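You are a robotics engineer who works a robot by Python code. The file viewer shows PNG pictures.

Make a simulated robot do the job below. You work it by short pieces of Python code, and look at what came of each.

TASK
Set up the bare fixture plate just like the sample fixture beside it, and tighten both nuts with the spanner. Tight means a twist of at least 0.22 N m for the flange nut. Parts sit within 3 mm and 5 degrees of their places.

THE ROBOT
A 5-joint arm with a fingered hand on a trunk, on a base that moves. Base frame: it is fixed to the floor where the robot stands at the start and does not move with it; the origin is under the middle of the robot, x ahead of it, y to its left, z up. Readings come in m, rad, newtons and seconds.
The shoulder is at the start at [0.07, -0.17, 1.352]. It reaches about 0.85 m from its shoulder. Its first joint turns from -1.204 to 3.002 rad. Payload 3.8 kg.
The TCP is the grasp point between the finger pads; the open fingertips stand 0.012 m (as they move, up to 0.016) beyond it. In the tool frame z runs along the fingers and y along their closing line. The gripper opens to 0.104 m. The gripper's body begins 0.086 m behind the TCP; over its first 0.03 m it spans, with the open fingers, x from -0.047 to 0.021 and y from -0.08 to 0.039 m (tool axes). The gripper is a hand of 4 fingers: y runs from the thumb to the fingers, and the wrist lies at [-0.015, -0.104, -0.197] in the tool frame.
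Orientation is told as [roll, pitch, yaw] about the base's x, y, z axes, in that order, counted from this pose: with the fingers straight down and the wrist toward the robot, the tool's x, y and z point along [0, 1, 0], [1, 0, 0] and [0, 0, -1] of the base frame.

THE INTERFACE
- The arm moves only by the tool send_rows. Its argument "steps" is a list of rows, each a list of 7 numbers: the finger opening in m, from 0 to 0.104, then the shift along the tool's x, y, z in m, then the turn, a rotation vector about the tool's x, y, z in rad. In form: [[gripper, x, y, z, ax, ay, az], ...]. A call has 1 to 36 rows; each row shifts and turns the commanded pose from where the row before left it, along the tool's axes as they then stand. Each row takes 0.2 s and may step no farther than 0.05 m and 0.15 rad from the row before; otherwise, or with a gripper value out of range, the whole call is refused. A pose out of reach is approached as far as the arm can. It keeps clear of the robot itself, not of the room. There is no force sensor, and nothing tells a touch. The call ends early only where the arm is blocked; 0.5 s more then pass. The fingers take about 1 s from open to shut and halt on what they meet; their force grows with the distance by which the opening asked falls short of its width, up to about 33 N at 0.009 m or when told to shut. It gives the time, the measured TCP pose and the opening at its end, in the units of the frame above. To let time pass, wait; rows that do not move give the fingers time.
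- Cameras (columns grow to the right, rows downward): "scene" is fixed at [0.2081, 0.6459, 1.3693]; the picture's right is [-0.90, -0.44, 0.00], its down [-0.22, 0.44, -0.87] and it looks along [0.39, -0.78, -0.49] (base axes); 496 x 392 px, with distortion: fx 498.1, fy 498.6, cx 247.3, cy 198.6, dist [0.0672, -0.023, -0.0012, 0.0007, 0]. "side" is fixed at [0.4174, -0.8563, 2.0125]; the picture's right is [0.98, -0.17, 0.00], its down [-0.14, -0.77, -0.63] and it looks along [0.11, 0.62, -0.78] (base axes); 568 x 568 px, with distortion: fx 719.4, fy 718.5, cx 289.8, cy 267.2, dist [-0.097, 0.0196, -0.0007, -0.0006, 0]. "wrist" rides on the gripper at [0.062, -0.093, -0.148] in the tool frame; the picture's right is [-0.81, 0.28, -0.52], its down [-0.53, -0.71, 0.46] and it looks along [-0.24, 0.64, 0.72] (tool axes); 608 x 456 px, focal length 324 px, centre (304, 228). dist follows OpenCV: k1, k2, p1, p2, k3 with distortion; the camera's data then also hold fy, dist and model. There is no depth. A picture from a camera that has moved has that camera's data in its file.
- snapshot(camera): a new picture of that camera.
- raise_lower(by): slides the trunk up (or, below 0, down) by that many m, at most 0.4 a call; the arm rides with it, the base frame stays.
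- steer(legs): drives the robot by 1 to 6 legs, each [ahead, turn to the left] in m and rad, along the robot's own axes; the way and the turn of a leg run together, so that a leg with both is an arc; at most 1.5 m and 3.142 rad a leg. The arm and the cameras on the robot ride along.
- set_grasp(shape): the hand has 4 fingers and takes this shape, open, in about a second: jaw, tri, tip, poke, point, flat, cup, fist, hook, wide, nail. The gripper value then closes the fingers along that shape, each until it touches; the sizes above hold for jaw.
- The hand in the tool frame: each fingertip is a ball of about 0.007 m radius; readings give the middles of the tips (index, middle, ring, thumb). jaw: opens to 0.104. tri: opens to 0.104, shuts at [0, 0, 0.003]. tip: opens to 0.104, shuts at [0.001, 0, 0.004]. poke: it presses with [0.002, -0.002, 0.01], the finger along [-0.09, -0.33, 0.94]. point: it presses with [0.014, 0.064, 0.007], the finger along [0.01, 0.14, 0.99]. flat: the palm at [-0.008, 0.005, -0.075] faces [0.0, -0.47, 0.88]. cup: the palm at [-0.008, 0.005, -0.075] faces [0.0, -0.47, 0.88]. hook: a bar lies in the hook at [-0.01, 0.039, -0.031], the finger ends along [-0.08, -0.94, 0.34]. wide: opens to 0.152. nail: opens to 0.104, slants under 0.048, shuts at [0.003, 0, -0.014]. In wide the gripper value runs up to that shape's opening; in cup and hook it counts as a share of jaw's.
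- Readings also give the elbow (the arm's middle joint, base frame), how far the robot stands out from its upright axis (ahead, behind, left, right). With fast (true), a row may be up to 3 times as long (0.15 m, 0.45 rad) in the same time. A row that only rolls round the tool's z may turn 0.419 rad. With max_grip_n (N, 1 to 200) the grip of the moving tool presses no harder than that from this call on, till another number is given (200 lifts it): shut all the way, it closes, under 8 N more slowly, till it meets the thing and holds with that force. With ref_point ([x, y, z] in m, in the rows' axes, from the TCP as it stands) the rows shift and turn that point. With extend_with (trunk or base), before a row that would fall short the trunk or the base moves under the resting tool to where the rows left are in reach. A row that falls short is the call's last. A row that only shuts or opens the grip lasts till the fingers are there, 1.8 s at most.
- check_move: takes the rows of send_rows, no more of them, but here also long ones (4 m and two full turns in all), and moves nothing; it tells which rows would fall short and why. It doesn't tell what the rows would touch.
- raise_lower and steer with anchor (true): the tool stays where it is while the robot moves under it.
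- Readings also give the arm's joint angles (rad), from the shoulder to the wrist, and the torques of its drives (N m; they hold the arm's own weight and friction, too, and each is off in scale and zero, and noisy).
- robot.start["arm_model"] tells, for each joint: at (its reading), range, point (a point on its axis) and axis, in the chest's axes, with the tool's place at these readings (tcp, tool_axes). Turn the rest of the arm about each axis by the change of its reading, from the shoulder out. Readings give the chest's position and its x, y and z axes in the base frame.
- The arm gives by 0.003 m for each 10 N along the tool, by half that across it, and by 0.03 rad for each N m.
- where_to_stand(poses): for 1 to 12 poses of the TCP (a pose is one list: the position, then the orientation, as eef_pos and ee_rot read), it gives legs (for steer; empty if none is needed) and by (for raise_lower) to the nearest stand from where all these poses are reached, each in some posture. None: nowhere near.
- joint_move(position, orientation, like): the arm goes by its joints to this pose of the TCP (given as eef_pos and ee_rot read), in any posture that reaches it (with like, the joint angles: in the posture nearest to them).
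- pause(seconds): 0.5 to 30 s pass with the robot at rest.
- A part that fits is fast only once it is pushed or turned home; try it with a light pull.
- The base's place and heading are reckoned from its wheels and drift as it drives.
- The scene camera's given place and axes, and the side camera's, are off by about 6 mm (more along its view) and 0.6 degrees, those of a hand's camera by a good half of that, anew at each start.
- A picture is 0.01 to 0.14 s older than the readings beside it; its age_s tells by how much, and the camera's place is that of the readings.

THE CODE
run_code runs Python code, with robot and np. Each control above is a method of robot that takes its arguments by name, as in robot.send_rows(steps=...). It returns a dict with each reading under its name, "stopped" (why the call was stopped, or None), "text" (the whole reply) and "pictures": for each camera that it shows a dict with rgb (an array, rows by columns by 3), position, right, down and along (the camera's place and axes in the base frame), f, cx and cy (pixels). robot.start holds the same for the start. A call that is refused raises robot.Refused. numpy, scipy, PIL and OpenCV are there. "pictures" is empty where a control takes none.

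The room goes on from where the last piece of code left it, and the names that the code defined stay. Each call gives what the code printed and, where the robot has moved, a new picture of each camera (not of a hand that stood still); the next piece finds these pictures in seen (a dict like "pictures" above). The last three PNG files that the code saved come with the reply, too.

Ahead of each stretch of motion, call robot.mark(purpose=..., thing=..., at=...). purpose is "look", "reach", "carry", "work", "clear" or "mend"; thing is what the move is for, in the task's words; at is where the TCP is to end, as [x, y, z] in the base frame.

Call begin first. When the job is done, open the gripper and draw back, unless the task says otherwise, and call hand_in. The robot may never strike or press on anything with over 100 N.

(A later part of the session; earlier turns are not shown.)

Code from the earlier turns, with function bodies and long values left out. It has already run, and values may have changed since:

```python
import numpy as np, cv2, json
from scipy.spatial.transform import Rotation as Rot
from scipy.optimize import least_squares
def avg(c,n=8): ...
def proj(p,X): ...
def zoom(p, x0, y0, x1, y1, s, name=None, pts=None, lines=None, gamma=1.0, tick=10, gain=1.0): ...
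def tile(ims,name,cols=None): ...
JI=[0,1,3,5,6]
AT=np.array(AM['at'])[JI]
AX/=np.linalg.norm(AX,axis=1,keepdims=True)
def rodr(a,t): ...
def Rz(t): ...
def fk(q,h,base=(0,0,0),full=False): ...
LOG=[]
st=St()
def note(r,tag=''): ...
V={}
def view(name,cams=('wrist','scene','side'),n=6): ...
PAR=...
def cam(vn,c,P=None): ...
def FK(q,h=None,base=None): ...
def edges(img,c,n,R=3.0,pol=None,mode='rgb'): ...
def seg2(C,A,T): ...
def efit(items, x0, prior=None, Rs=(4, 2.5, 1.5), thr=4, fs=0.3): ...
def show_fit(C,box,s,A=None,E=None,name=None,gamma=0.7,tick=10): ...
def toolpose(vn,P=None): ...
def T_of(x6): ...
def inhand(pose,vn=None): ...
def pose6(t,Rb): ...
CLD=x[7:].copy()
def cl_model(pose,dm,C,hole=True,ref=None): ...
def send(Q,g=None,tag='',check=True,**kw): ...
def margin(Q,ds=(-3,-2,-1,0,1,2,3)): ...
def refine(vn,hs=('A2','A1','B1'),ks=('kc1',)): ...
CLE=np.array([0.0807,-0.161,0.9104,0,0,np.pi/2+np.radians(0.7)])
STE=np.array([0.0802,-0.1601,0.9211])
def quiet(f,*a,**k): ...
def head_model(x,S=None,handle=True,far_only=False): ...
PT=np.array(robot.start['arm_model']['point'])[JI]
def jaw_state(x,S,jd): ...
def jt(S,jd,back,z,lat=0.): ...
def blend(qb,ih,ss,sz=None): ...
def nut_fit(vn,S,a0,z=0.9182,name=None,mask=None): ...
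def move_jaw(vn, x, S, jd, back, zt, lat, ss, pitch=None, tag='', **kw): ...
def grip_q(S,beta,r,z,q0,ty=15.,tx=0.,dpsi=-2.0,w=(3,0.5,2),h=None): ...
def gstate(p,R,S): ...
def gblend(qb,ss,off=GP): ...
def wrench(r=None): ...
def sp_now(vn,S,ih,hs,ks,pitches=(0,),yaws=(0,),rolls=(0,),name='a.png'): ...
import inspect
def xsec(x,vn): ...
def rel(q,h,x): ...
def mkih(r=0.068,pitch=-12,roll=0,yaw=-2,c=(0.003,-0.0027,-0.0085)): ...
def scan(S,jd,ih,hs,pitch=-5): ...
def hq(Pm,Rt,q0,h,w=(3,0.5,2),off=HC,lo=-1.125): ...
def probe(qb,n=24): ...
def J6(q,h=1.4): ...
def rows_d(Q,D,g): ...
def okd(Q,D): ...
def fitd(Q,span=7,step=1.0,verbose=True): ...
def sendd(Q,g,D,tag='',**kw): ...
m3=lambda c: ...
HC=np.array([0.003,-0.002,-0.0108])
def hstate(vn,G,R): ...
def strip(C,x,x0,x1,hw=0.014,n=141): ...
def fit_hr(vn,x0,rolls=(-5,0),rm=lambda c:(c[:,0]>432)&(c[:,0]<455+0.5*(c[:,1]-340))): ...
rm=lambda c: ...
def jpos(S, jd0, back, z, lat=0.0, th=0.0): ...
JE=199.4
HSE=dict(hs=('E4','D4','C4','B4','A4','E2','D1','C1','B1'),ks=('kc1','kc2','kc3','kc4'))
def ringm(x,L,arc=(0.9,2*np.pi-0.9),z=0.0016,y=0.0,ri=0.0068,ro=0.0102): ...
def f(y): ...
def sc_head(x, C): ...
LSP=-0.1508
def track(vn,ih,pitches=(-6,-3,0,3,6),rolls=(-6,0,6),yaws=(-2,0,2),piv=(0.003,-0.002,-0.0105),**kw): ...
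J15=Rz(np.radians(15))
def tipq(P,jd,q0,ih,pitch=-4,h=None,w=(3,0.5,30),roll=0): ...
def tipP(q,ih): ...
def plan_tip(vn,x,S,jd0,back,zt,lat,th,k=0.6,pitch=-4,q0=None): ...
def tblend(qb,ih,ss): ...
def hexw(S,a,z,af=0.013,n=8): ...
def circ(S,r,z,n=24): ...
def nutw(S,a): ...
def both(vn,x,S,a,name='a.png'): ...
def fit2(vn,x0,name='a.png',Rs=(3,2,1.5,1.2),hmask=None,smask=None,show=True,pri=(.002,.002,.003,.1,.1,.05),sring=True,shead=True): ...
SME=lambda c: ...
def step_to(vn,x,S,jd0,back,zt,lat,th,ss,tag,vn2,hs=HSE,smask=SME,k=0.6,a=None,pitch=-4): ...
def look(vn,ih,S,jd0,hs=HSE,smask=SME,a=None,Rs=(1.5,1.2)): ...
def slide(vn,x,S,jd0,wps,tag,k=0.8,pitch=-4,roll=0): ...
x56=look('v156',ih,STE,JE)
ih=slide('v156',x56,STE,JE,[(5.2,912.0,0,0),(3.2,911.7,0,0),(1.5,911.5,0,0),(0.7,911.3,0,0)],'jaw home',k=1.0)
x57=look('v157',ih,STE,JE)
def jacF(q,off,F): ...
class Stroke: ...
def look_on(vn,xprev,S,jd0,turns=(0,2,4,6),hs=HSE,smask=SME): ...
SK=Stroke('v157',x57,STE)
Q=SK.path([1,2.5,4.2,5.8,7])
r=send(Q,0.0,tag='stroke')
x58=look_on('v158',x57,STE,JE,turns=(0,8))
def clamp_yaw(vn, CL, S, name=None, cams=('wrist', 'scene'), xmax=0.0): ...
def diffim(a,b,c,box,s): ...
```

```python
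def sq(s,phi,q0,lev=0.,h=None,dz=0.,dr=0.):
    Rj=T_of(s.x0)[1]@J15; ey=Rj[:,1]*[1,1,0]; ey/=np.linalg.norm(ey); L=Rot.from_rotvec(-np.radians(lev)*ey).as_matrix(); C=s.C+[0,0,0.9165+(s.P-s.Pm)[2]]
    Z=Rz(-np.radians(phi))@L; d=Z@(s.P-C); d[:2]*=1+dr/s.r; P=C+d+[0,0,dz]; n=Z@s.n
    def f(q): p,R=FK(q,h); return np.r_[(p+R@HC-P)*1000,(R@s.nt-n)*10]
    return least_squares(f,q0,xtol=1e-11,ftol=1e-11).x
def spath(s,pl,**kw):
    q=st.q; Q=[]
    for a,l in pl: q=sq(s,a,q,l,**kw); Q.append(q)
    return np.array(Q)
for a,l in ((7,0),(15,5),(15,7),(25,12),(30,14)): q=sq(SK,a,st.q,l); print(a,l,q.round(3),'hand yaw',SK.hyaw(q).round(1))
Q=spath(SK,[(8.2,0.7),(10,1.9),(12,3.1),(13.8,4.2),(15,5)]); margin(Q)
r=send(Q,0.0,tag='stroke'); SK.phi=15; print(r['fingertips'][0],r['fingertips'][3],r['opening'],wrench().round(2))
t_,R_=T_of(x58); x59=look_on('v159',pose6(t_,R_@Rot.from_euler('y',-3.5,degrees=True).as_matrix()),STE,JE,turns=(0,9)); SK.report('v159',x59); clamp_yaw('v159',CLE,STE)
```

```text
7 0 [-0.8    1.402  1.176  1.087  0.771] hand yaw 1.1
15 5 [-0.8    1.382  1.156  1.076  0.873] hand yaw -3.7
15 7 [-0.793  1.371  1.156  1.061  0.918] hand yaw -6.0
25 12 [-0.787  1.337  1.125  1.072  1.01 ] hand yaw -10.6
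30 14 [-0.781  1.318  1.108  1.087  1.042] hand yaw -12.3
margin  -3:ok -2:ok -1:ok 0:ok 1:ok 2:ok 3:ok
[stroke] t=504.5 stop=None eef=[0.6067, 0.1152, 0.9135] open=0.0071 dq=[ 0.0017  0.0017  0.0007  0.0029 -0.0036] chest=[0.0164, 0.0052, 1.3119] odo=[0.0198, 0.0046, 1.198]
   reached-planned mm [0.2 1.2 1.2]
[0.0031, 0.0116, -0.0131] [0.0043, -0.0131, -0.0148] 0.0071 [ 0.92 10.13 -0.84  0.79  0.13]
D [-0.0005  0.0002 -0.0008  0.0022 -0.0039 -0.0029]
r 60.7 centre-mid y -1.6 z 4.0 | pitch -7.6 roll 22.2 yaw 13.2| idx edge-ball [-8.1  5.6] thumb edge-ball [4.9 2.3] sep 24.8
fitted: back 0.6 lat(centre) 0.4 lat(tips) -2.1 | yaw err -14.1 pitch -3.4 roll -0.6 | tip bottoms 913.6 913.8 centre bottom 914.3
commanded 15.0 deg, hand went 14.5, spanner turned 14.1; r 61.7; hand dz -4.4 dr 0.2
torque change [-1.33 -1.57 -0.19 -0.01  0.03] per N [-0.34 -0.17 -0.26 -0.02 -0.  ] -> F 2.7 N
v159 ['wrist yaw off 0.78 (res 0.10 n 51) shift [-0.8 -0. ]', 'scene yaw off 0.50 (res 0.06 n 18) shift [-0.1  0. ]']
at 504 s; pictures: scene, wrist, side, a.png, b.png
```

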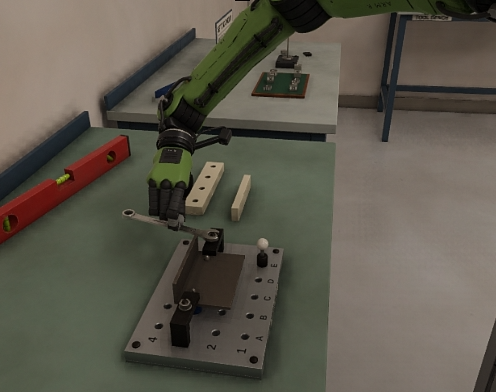

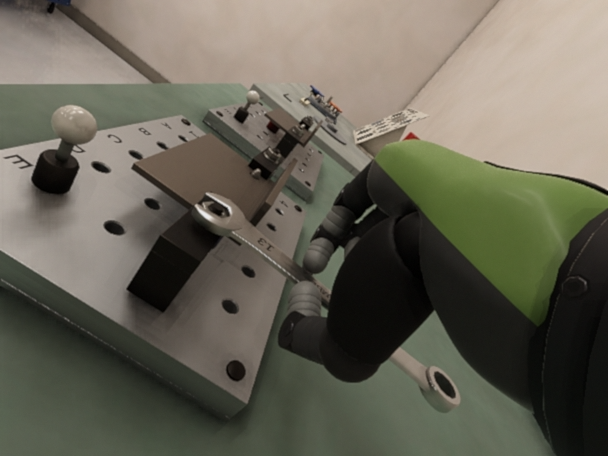

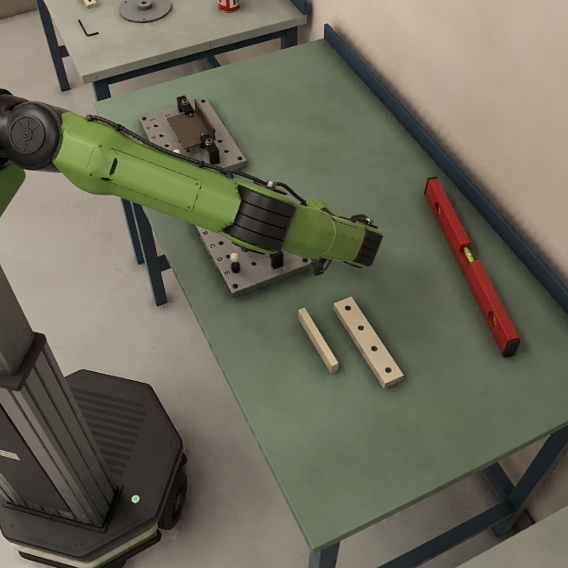

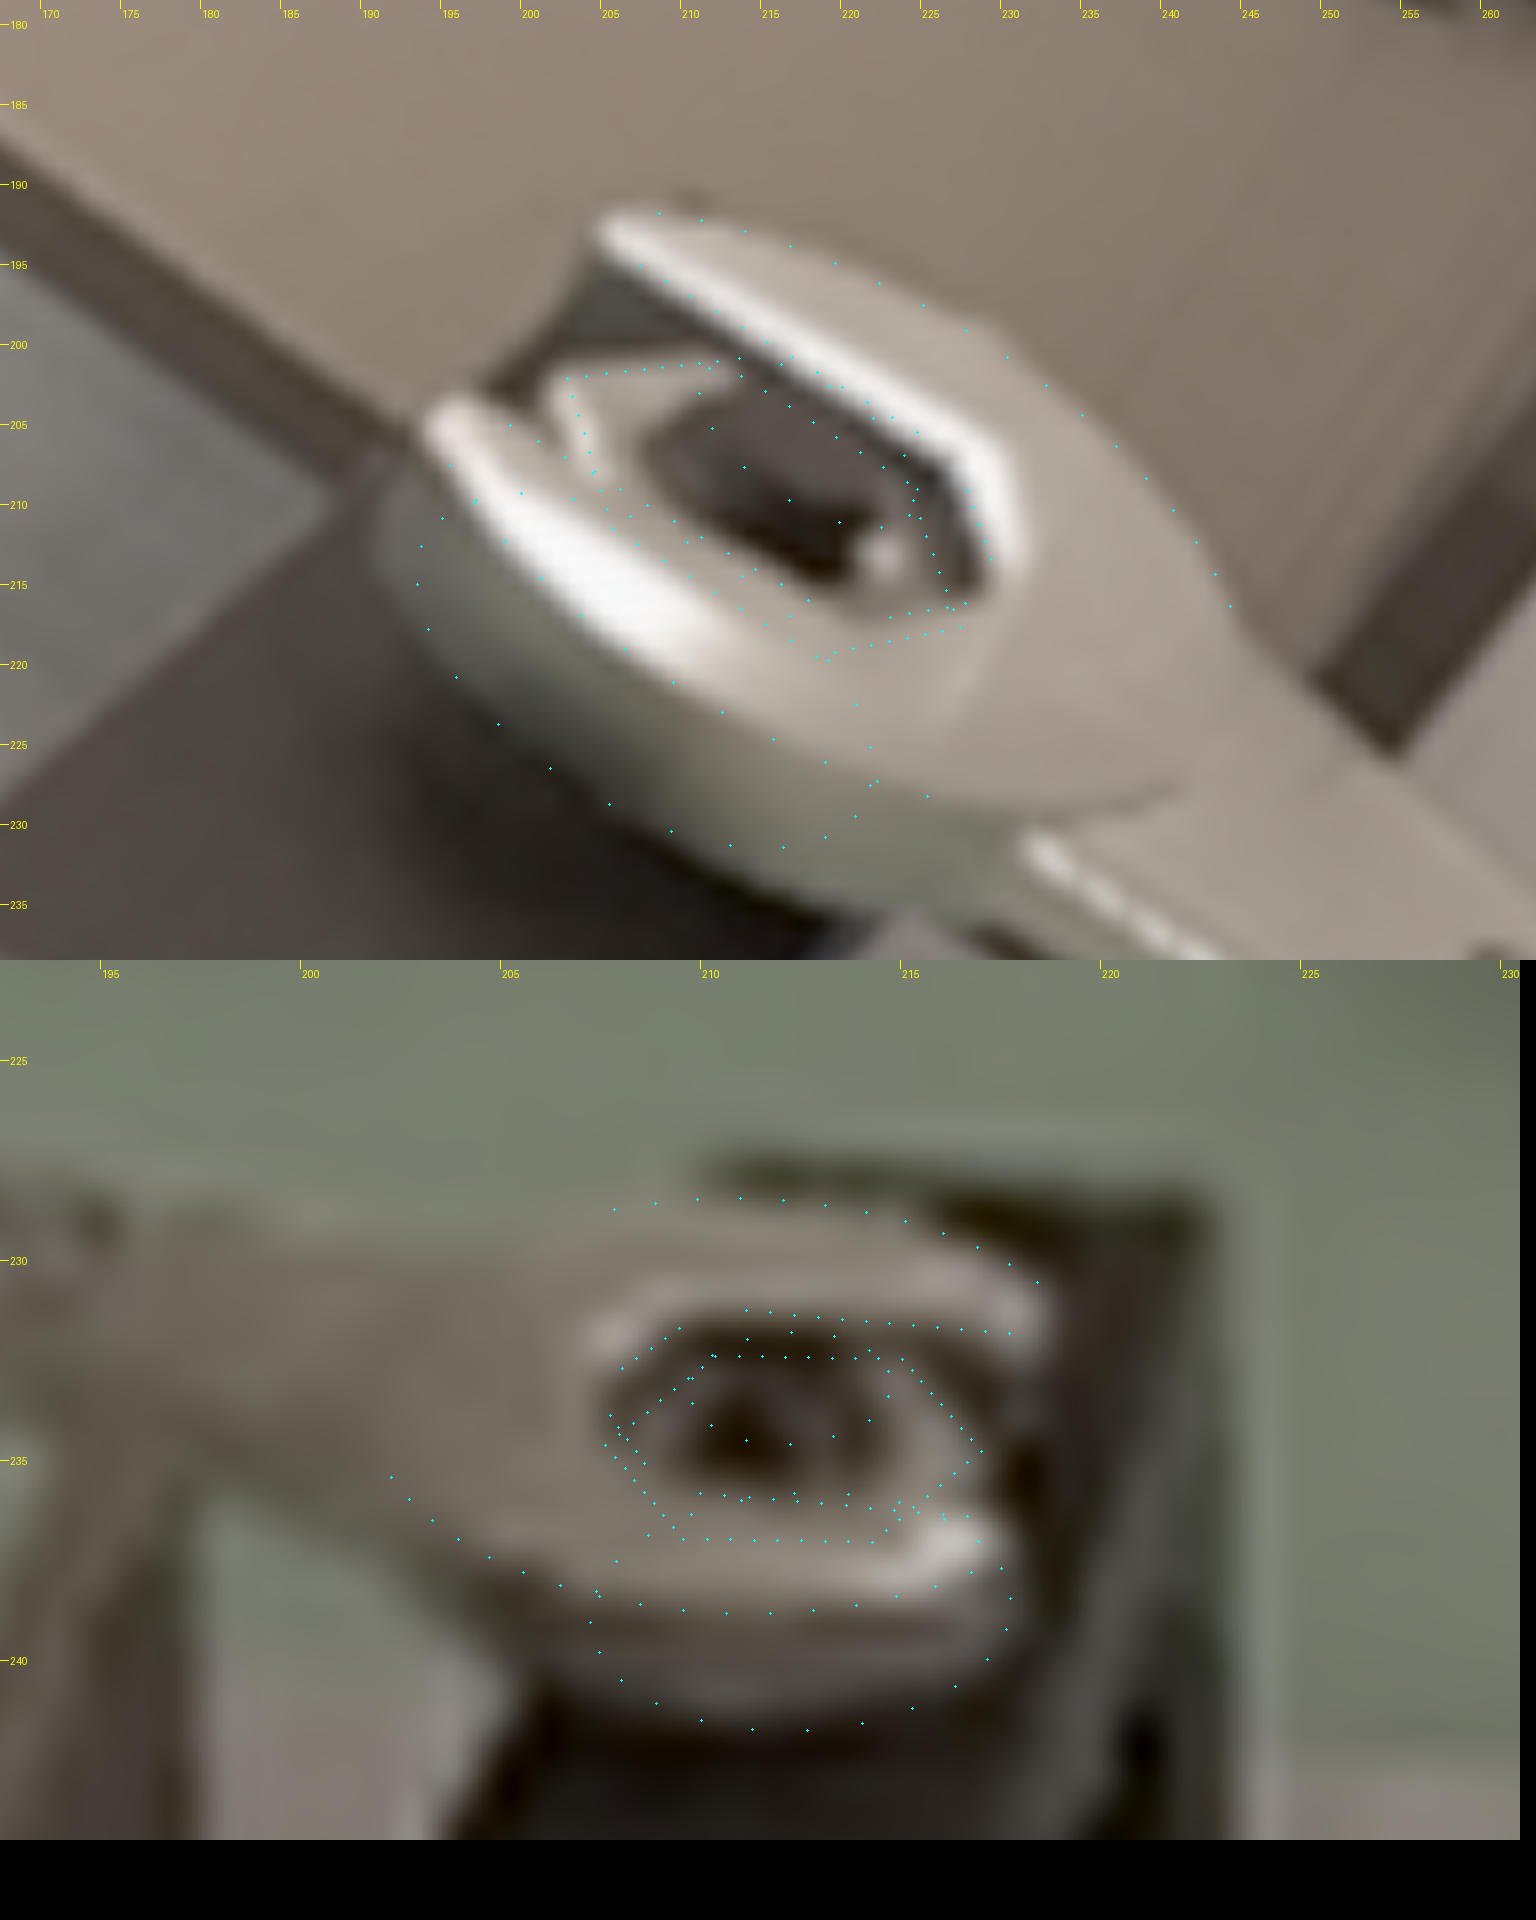

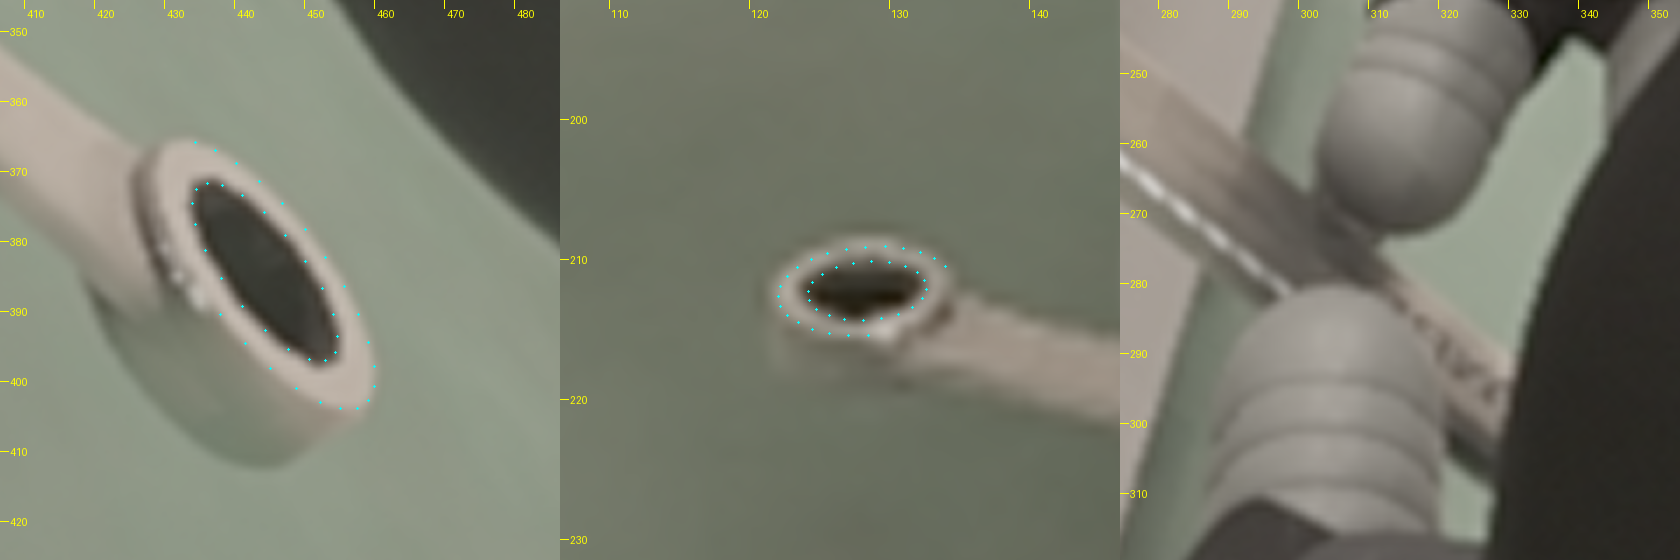

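```python
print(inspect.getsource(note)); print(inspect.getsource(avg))
s=robot.snapshot(camera='scene'); print([k for k in s]); print(s['text'][:600])
print(st.r['text'])
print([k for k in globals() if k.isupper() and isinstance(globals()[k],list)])
```

```text
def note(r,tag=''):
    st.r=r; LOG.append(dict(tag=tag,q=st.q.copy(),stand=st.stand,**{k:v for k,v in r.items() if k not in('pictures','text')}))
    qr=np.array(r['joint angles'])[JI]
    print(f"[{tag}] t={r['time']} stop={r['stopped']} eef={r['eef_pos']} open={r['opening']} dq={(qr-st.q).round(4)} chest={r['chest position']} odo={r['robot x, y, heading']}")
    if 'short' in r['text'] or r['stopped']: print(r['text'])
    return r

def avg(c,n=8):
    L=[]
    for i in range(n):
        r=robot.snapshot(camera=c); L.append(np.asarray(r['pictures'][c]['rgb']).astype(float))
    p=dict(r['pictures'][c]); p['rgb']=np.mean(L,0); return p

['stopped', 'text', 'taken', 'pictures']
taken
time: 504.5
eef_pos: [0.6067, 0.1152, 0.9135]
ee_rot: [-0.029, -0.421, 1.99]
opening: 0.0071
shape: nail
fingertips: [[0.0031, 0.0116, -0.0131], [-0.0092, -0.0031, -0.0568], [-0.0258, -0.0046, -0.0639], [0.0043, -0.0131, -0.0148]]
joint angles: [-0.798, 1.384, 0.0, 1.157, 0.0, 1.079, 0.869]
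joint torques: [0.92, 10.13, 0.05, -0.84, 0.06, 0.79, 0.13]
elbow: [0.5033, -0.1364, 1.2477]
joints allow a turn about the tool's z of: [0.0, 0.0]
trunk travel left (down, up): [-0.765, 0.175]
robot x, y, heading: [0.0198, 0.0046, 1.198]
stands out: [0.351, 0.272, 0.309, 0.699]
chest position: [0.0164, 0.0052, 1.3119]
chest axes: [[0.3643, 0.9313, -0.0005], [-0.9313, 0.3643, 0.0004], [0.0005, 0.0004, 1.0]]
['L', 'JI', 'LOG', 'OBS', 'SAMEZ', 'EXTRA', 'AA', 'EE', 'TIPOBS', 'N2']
at 504 s; pictures: none, as the robot has not moved
```

```python
def links(q):
    R=np.eye(3); t=np.zeros(3); out=[]
    for i in range(5):
        p=R@PT[i]+t; a=R@AX[i]; Ri=rodr(AX[i],q[i]-AT[i]); t=t+R@(PT[i]-Ri@PT[i]); R=R@Ri; out.append((p,a,R.copy()))
    return out
def gfeat(q,i):
    Lk=links(q); p,a,_=Lk[i]; w=np.cross([0,0,1.],a)*1; f=[]
    for k in range(i,5):
        f+=list(w@Lk[k][2])
        if k>i: f.append(w@(Lk[k][0]-p))
    return f+[1.]
LG=[l for l in LOG if 'joint torques' in l]; print(len(LG))
QR=np.array([np.array(l['joint angles'])[JI] for l in LG]); TQ=np.array([np.array(l['joint torques'])[JI] for l in LG]); QC=np.array([l['q'] for l in LG])
SG=np.zeros_like(QC); last=np.zeros(5)
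for n in range(1,len(LG)):
    d=QC[n]-QC[n-1]; last=np.clip(last+d/0.004,-1,1); SG[n]=last
GM=[]
for i in range(5):
    X=np.array([gfeat(q,i) for q in QR]); X=np.c_[X,SG[:,i]]; w=np.ones(len(X))
    for it in range(10):
        c=np.linalg.lstsq(X*w[:,None],TQ[:,i]*w,rcond=1e-6)[0]; e=TQ[:,i]-X@c; s=1.48*np.median(np.abs(e)); w=1/np.sqrt(1+(e/(2*s))**2)
    GM.append(c); print(i,'sigma %.2f friction %.2f'%(s,c[-1]))
def resid(n): return np.array([TQ[n,i]-np.r_[gfeat(QR[n],i),0]@GM[i] for i in range(5)])
for n in range(len(LG)-22,len(LG)): print('%-24s'%LG[n]['tag'],resid(n).round(2),SG[n].round(1),'dq',((QR[n]-QC[n])*1000).round(0))
```

```text
200
0 sigma 0.52 friction 0.15
1 sigma 0.48 friction 0.20
2 sigma 0.28 friction 0.07
3 sigma 0.09 friction -0.02
4 sigma 0.04 friction -0.00
lift the spanner         [ 0.5   0.47  0.12  0.01 -0.02] [ 1.  1.  1. -1. -1.] dq [-1. -1. -4.  4. -1.]
trunk                    [ 0.66  0.47  0.5   0.03 -0.03] [ 1.  1.  1. -1. -1.] dq [ 4.  1. -0. -3. -3.]
to the E3 nut            [-0.3   0.25  0.03  0.04  0.03] [-1.  1. -1.  1.  1.] dq [-35. 147.   7. 117. 107.]
hover at the E3 nut      [ 0.35  0.04 -0.15 -0.04  0.01] [ 1. -1. -1.  1. -1.] dq [-4.  4. -2.  2.  7.]
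up to the nut            [ 0.59 -0.02 -0.13  0.06 -0.04] [ 1. -1.  1. -1. -1.] dq [-1. -0. -6.  9.  1.]
jaw onto the nut         [ 0.6  -0.61  0.91  0.4   0.01] [ 0.3 -1.   1.  -1.  -1. ] dq [ 1. -2. -3. -3. -3.]
level the spanner        [ 0.59  0.02 -0.15  0.09 -0.01] [-1.  1.  1. -1. -1.] dq [  7.  -5. -35.  69.   9.]
tilt to the spanner      [ 0.23  0.44 -0.23 -0.01 -0.05] [-1.  1. -1.  1.  1.] dq [ 13.  -9. -48.  82.  -2.]
trunk                    [-0.48 -0.51 -0.11 -0.08 -0.02] [ 1.  -1.  -1.   1.   0.9] dq [-1. -1.  0. -2. -3.]
down to the handle       [-0.65 -0.06 -0.11  0.    0.04] [-1.   0.3  1.  -1.  -1. ] dq [-1.  1.  2. -1.  2.]
to depth                 [-0.   -0.42 -0.1  -0.09  0.04] [-1. -1.  1. -1. -1.] dq [-1.  4.  7. -8.  4.]
shut on the handle       [-0.35 -0.34  0.25 -0.06 -0.01] [-1. -1.  1. -1. -1.] dq [-2.  3.  3. -4.  5.]
ease and go deeper       [-0.01 -0.5   0.26 -0.1  -0.04] [-1. -1.  1. -1. -1.] dq [ 1.  2.  4. -6.  1.]
shut                     [-0.47  0.1   0.08  0.06 -0.05] [-1. -1.  1. -1. -1.] dq [ 1.  2.  3. -6.  1.]
lift the spanner         [ 0.41 -0.17  0.22  0.03  0.03] [ 1. -1. -1.  1.  1.] dq [ 1.  0.  2. -3.  2.]
level over nut E         [ 0.04  0.91  0.04 -0.12 -0.04] [ 1. -1. -1.  1. -1.] dq [ 2. -3. -3. -1. -2.]
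down beside nut E        [ 0.29  0.21  0.08 -0.07  0.  ] [-1. -1.  1. -1. -1.] dq [-0. -2.  1. -4.  2.]
to the mouth             [-0.03  0.6   0.43  0.01 -0.02] [-1. -1.  1. -1. -1.] dq [-2.  4.  4. -5.  5.]
slide on                 [-0.07  0.13 -0.11  0.06 -0.01] [-1.  1.  1.  1. -1.] dq [ 2. -3.  2. -4. -3.]
jaw home                 [-0.14  0.31  0.29  0.25  0.04] [-1.   1.   1.   0.5  1. ] dq [ 2.  0.  3. -3. -5.]
stroke                   [-1.26 -0.61 -0.3   0.35 -0.03] [-1.  1. -1.  1. -1.] dq [-1.  1.  6. -5.  2.]
stroke                   [-1.2  -1.03  0.12  0.1   0.04] [-0.9 -1.  -1.  -1.   1. ] dq [ 2.  2.  1.  3. -4.]
at 504 s; pictures: none, as the robot has not moved
```

```python
SIG=np.array([0.5,0.48,0.28,0.10,0.045])
def force3(S,base=(0.1,0.3,0.12,0,0),r=None):
    r=r or st.r; q=np.array(r['joint angles'])[JI]; e=np.array(r['joint torques'])[JI]-np.array([np.r_[gfeat(q,i),0]@GM[i] for i in range(5)])-np.array(base)
    p,R=FK(q); d=(p+R@HC)[:2]-S[:2]; rr=np.linalg.norm(d); d/=rr; B=[np.array([d[1],-d[0],0]),np.r_[d,0],np.array([0,0,1.])]
    J=np.array([jacF(q,HC,b) for b in B]).T; A=np.vstack([J/SIG[:,None],np.diag([1/20,1/1.5,1/1.5])]); F=np.linalg.lstsq(A,np.r_[e/SIG,0,0,0],rcond=None)[0]; sd=np.sqrt(np.diag(np.linalg.inv(A.T@A)))
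    print('torque residual',e.round(2),'per N',J[:,0].round(2),'-> push, outward, up',F.round(1),'+-',sd.round(1),'twist %.2f Nm'%(F[0]*rr)); return F
force3(STE)
Q=spath(SK,[(16.2,5.8),(18,7),(20,8.3),(21.8,9.3),(23,10)]); margin(Q)
r=send(Q,0.0,tag='stroke'); SK.phi=23; print(r['fingertips'][0],r['fingertips'][3],r['opening']); force3(STE)
t_,R_=T_of(x59); x60=look_on('v160',pose6(t_,R_@Rot.from_euler('y',-3.5,degrees=True).as_matrix()),STE,JE,turns=(0,9)); SK.report('v160',x60); clamp_yaw('v160',CLE,STE)
```

```text
torque residual [-1.3  -1.33  0.    0.1   0.04] per N [-0.34 -0.17 -0.26 -0.02 -0.  ] -> push, outward, up [ 2.2 -1.6 -1. ] +- [1.  0.5 0.8] twist 0.14 Nm
margin  -3:ok -2:ok -1:ok 0:ok 1:ok 2:ok 3:ok
[stroke] t=505.8 stop=None eef=[0.6059, 0.1047, 0.9061] open=0.0075 dq=[-0.0017  0.0028  0.0057 -0.0035  0.0056] chest=[0.0162, 0.0052, 1.312] odo=[0.0198, 0.0046, 1.198]
   reached-planned mm [-0.9  1.5  0.3]
[0.0032, 0.0115, -0.0123] [0.0035, -0.0133, -0.0142] 0.0075
torque residual [-1.32  0.08 -0.9  -0.01 -0.02] per N [-0.37 -0.19 -0.22 -0.    0.  ] -> push, outward, up [3.4 0.5 0.6] +- [0.9 0.5 0.8] twist 0.21 Nm
D [ 0.0002  0.0003 -0.0008 -0.0001 -0.0029 -0.0024]
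r 60.4 centre-mid y -1.6 z 3.2 | pitch -8.2 roll 19.7 yaw 15.6| idx edge-ball [-8.1  4.5] thumb edge-ball [4.9 1.9] sep 24.9
fitted: back 0.6 lat(centre) 0.6 lat(tips) -3.2 | yaw err -21.8 pitch 1.9 roll -2.6 | tip bottoms 914.3 914.9 centre bottom 914.3
commanded 23.0 deg, hand went 22.2, spanner turned 21.8; r 61.7; hand dz -10.5 dr -0.2
torque change [-1.66 -0.1  -1.06 -0.12 -0.03] per N [-0.37 -0.19 -0.22 -0.    0.  ] -> F 4.6 N
v160 ['wrist yaw off 0.99 (res 0.09 n 25) shift [-0.7  0.1]', 'scene yaw off 0.52 (res 0.06 n 18) shift [-0.1  0. ]']
at 506 s; pictures: scene, wrist, side, a.png, b.png
```

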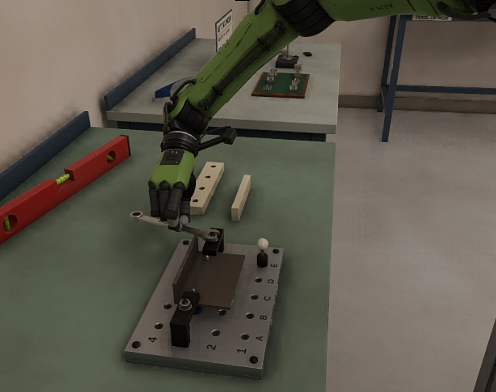

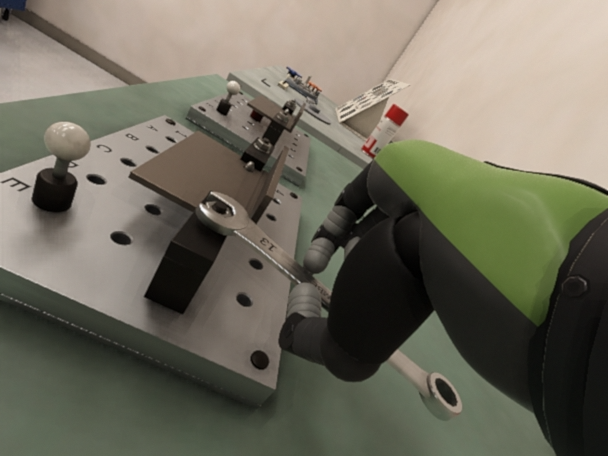

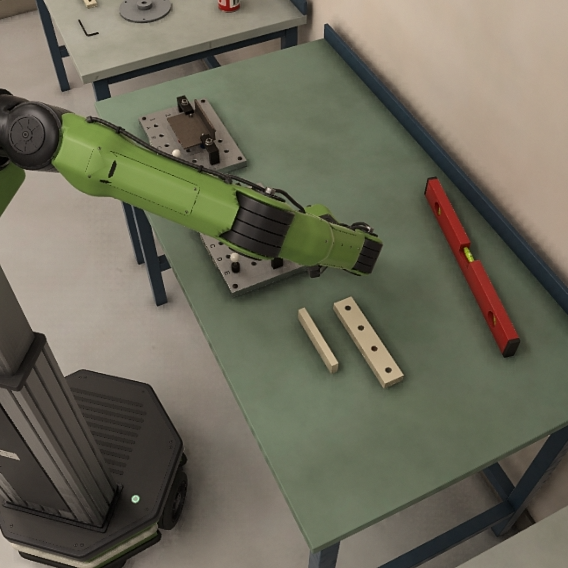

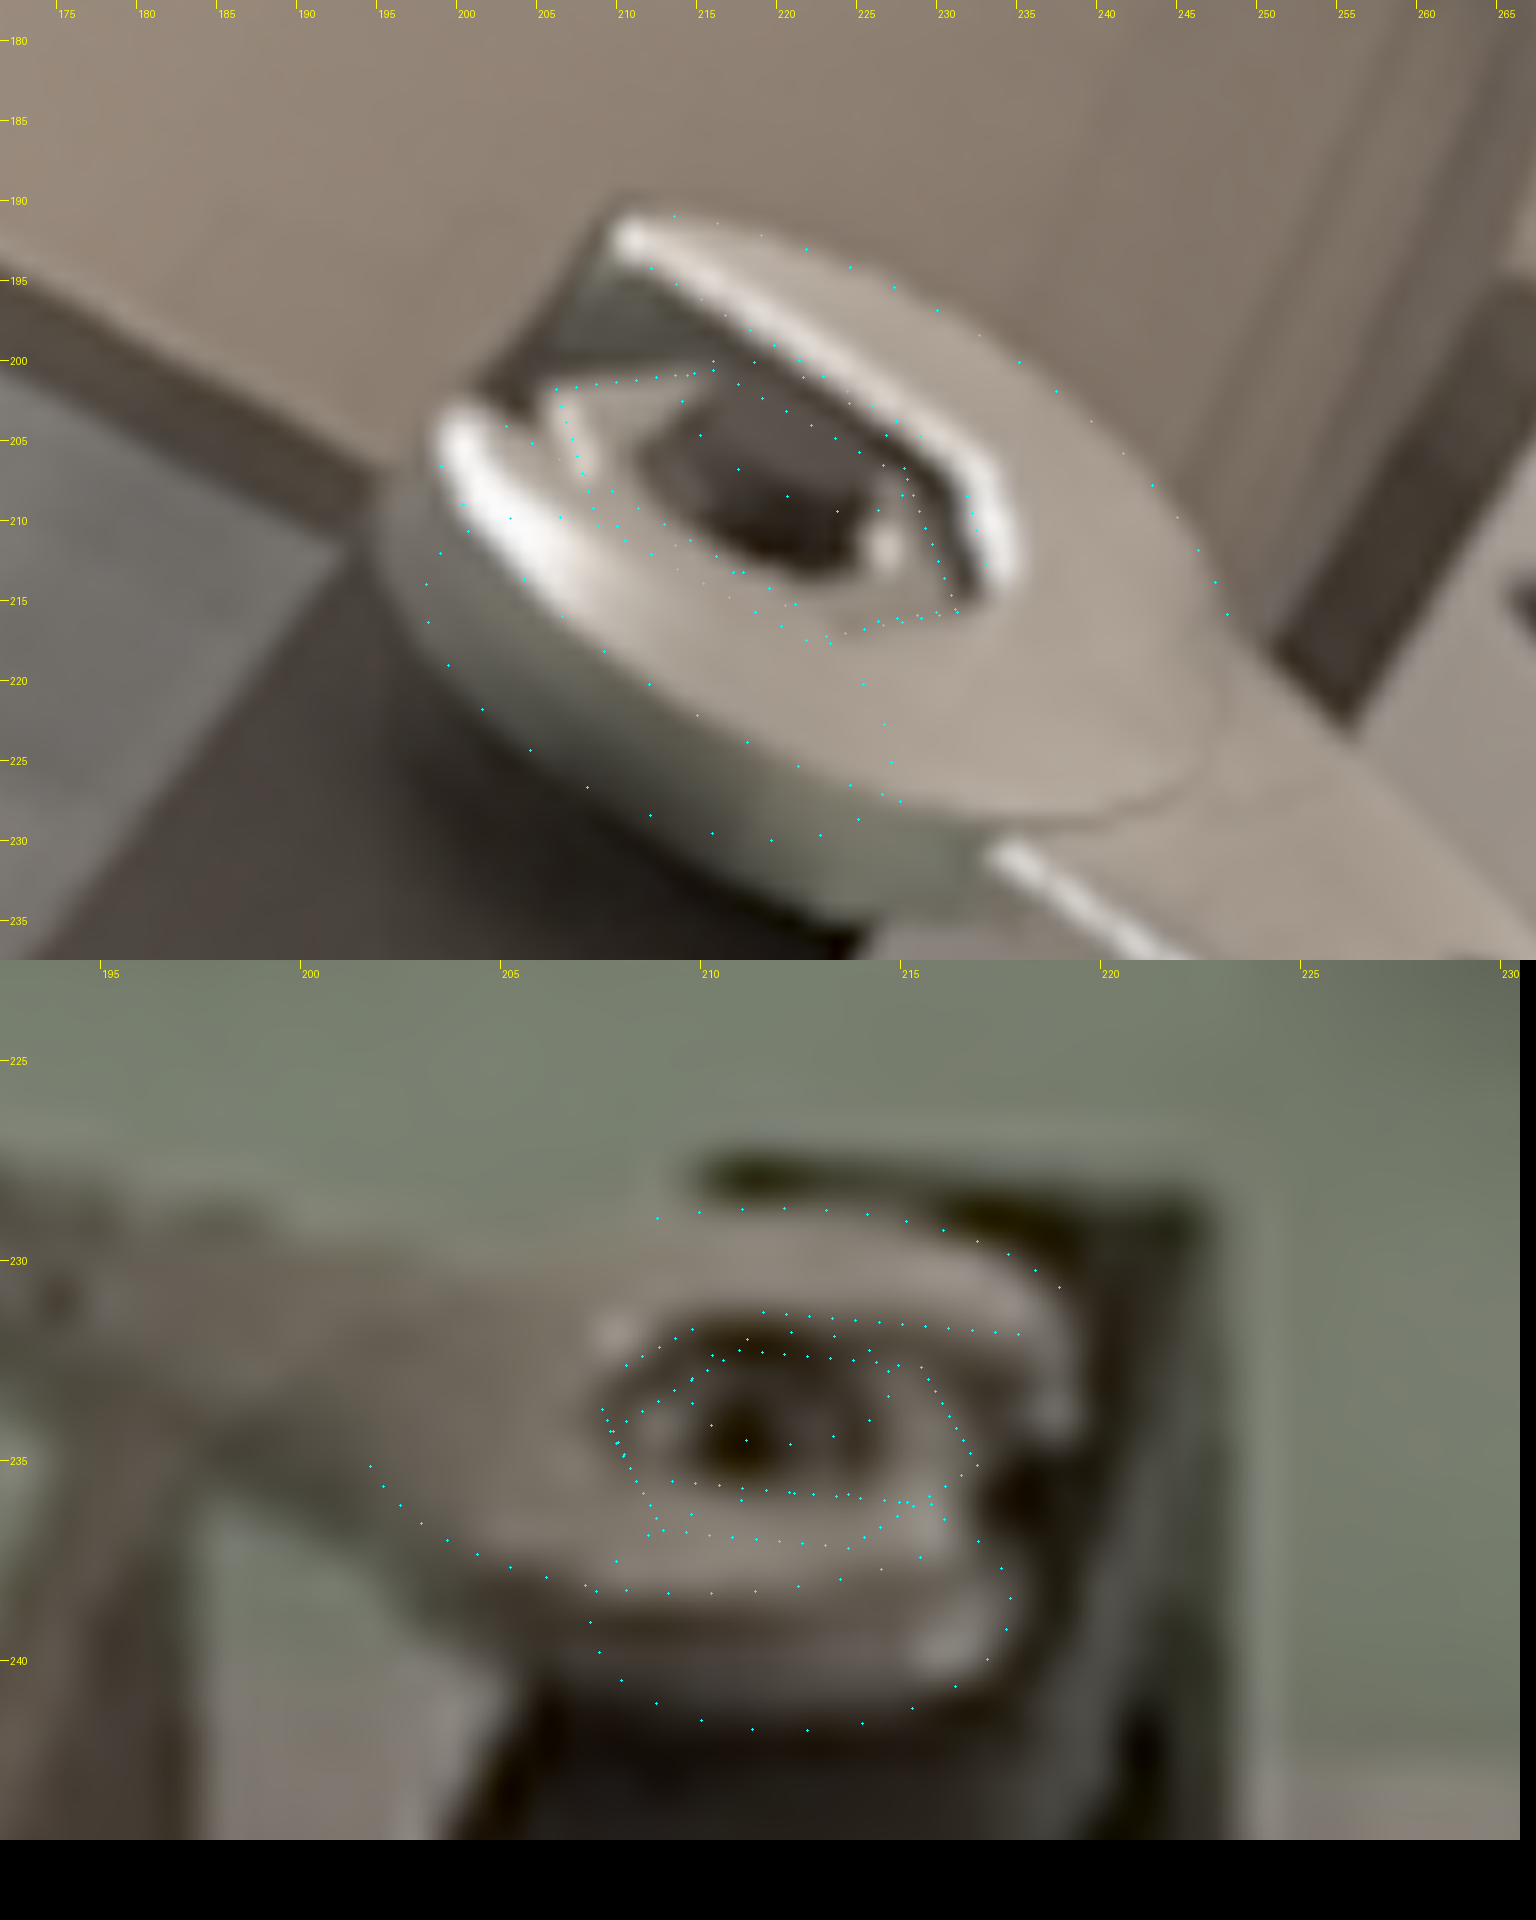

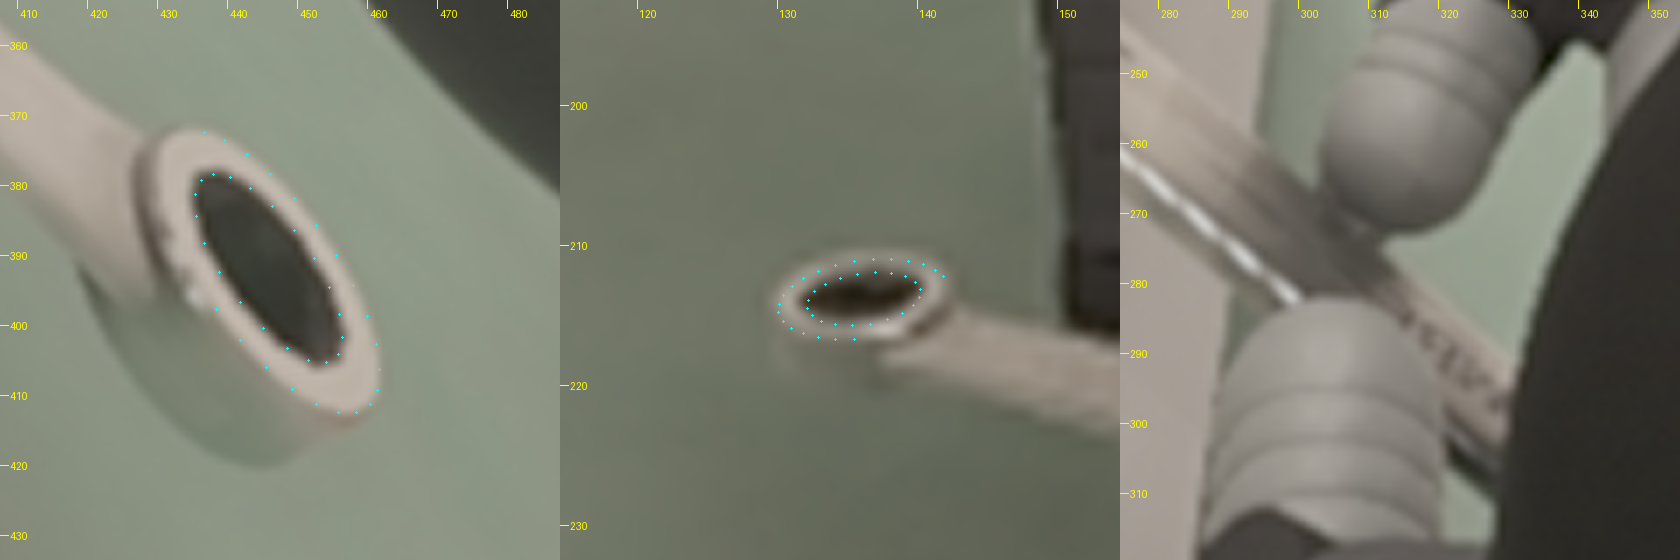

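```python
print([k for k in robot.check_move(steps=[[0,0,0,0,0,0,0]])])
def force_avg(S,n=3,base=(0.1,0.3,0.12,0,0)):
    T=[np.array(st.r['joint torques'])]
    for i in range(n):
        r=robot.send_rows(steps=[[float(st.g),0,0,0,0,0,0]]); quiet(note,r,'hold'); T.append(np.array(r['joint torques']))
    print(np.array(T)[:,JI]); r=dict(st.r); r['joint torques']=np.mean(T,0); return force3(S,base,r)
Q=spath(SK,[(24.2,10.7),(26,11.7),(28,12.8),(29.8,13.8),(31,14.5)]); margin(Q)
r=send(Q,0.0,tag='stroke'); SK.phi=31; print(r['fingertips'][0],r['fingertips'][3],r['opening']); force3(STE)
t_,R_=T_of(x60); x61=look_on('v161',pose6(t_,R_@Rot.from_euler('y',-3.5,degrees=True).as_matrix()),STE,JE,turns=(0,9)); SK.report('v161',x61); clamp_yaw('v161',CLE,STE)
```

```text
['stopped', 'text', 'every row is in reach', 'fingertips at the last pose, as now bent (base frame)', 'pictures']
margin  -3:ok -2:ok -1:ok 0:ok 1:ok 2:ok 3:ok
[stroke] t=507.1 stop=None eef=[0.6054, 0.097, 0.901] open=0.0081 dq=[ 0.0016 -0.001   0.0041 -0.0029  0.0041] chest=[0.0165, 0.0052, 1.312] odo=[0.0198, 0.0047, 1.198]
   reached-planned mm [-0.5  1.6  0.1]
[0.003, 0.012, -0.0134] [0.0035, -0.0133, -0.0142] 0.0081
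torque residual [-1.27 -1.33 -0.65  0.21 -0.  ] per N [-0.39 -0.21 -0.18  0.02  0.  ] -> push, outward, up [ 4.1 -0.5  0.1] +- [0.9 0.5 0.8] twist 0.25 Nm
D [ 0.      0.0006 -0.0008  0.0012 -0.0028 -0.0035]
r 60.1 centre-mid y -1.5 z 3.9 | pitch -9.1 roll 18.1 yaw 18.0| idx edge-ball [-8.3  5.6] thumb edge-ball [5.3 2.3] sep 25.3
fitted: back 0.5 lat(centre) 0.9 lat(tips) -4.0 | yaw err -29.0 pitch 6.2 roll -4.3 | tip bottoms 914.7 915.7 centre bottom 914.1
commanded 31.0 deg, hand went 30.0, spanner turned 29.0; r 61.7; hand dz -15.5 dr -0.5
torque change [-2.02 -1.35 -0.74  0.12 -0.02] per N [-0.39 -0.21 -0.18  0.02  0.  ] -> F 5.0 N
v161 ['wrist yaw off 0.88 (res 0.11 n 25) shift [-1. -0.]', 'scene yaw off 0.51 (res 0.09 n 18) shift [-0.1  0. ]']
at 507 s; pictures: scene, wrist, side, a.png, b.png
```

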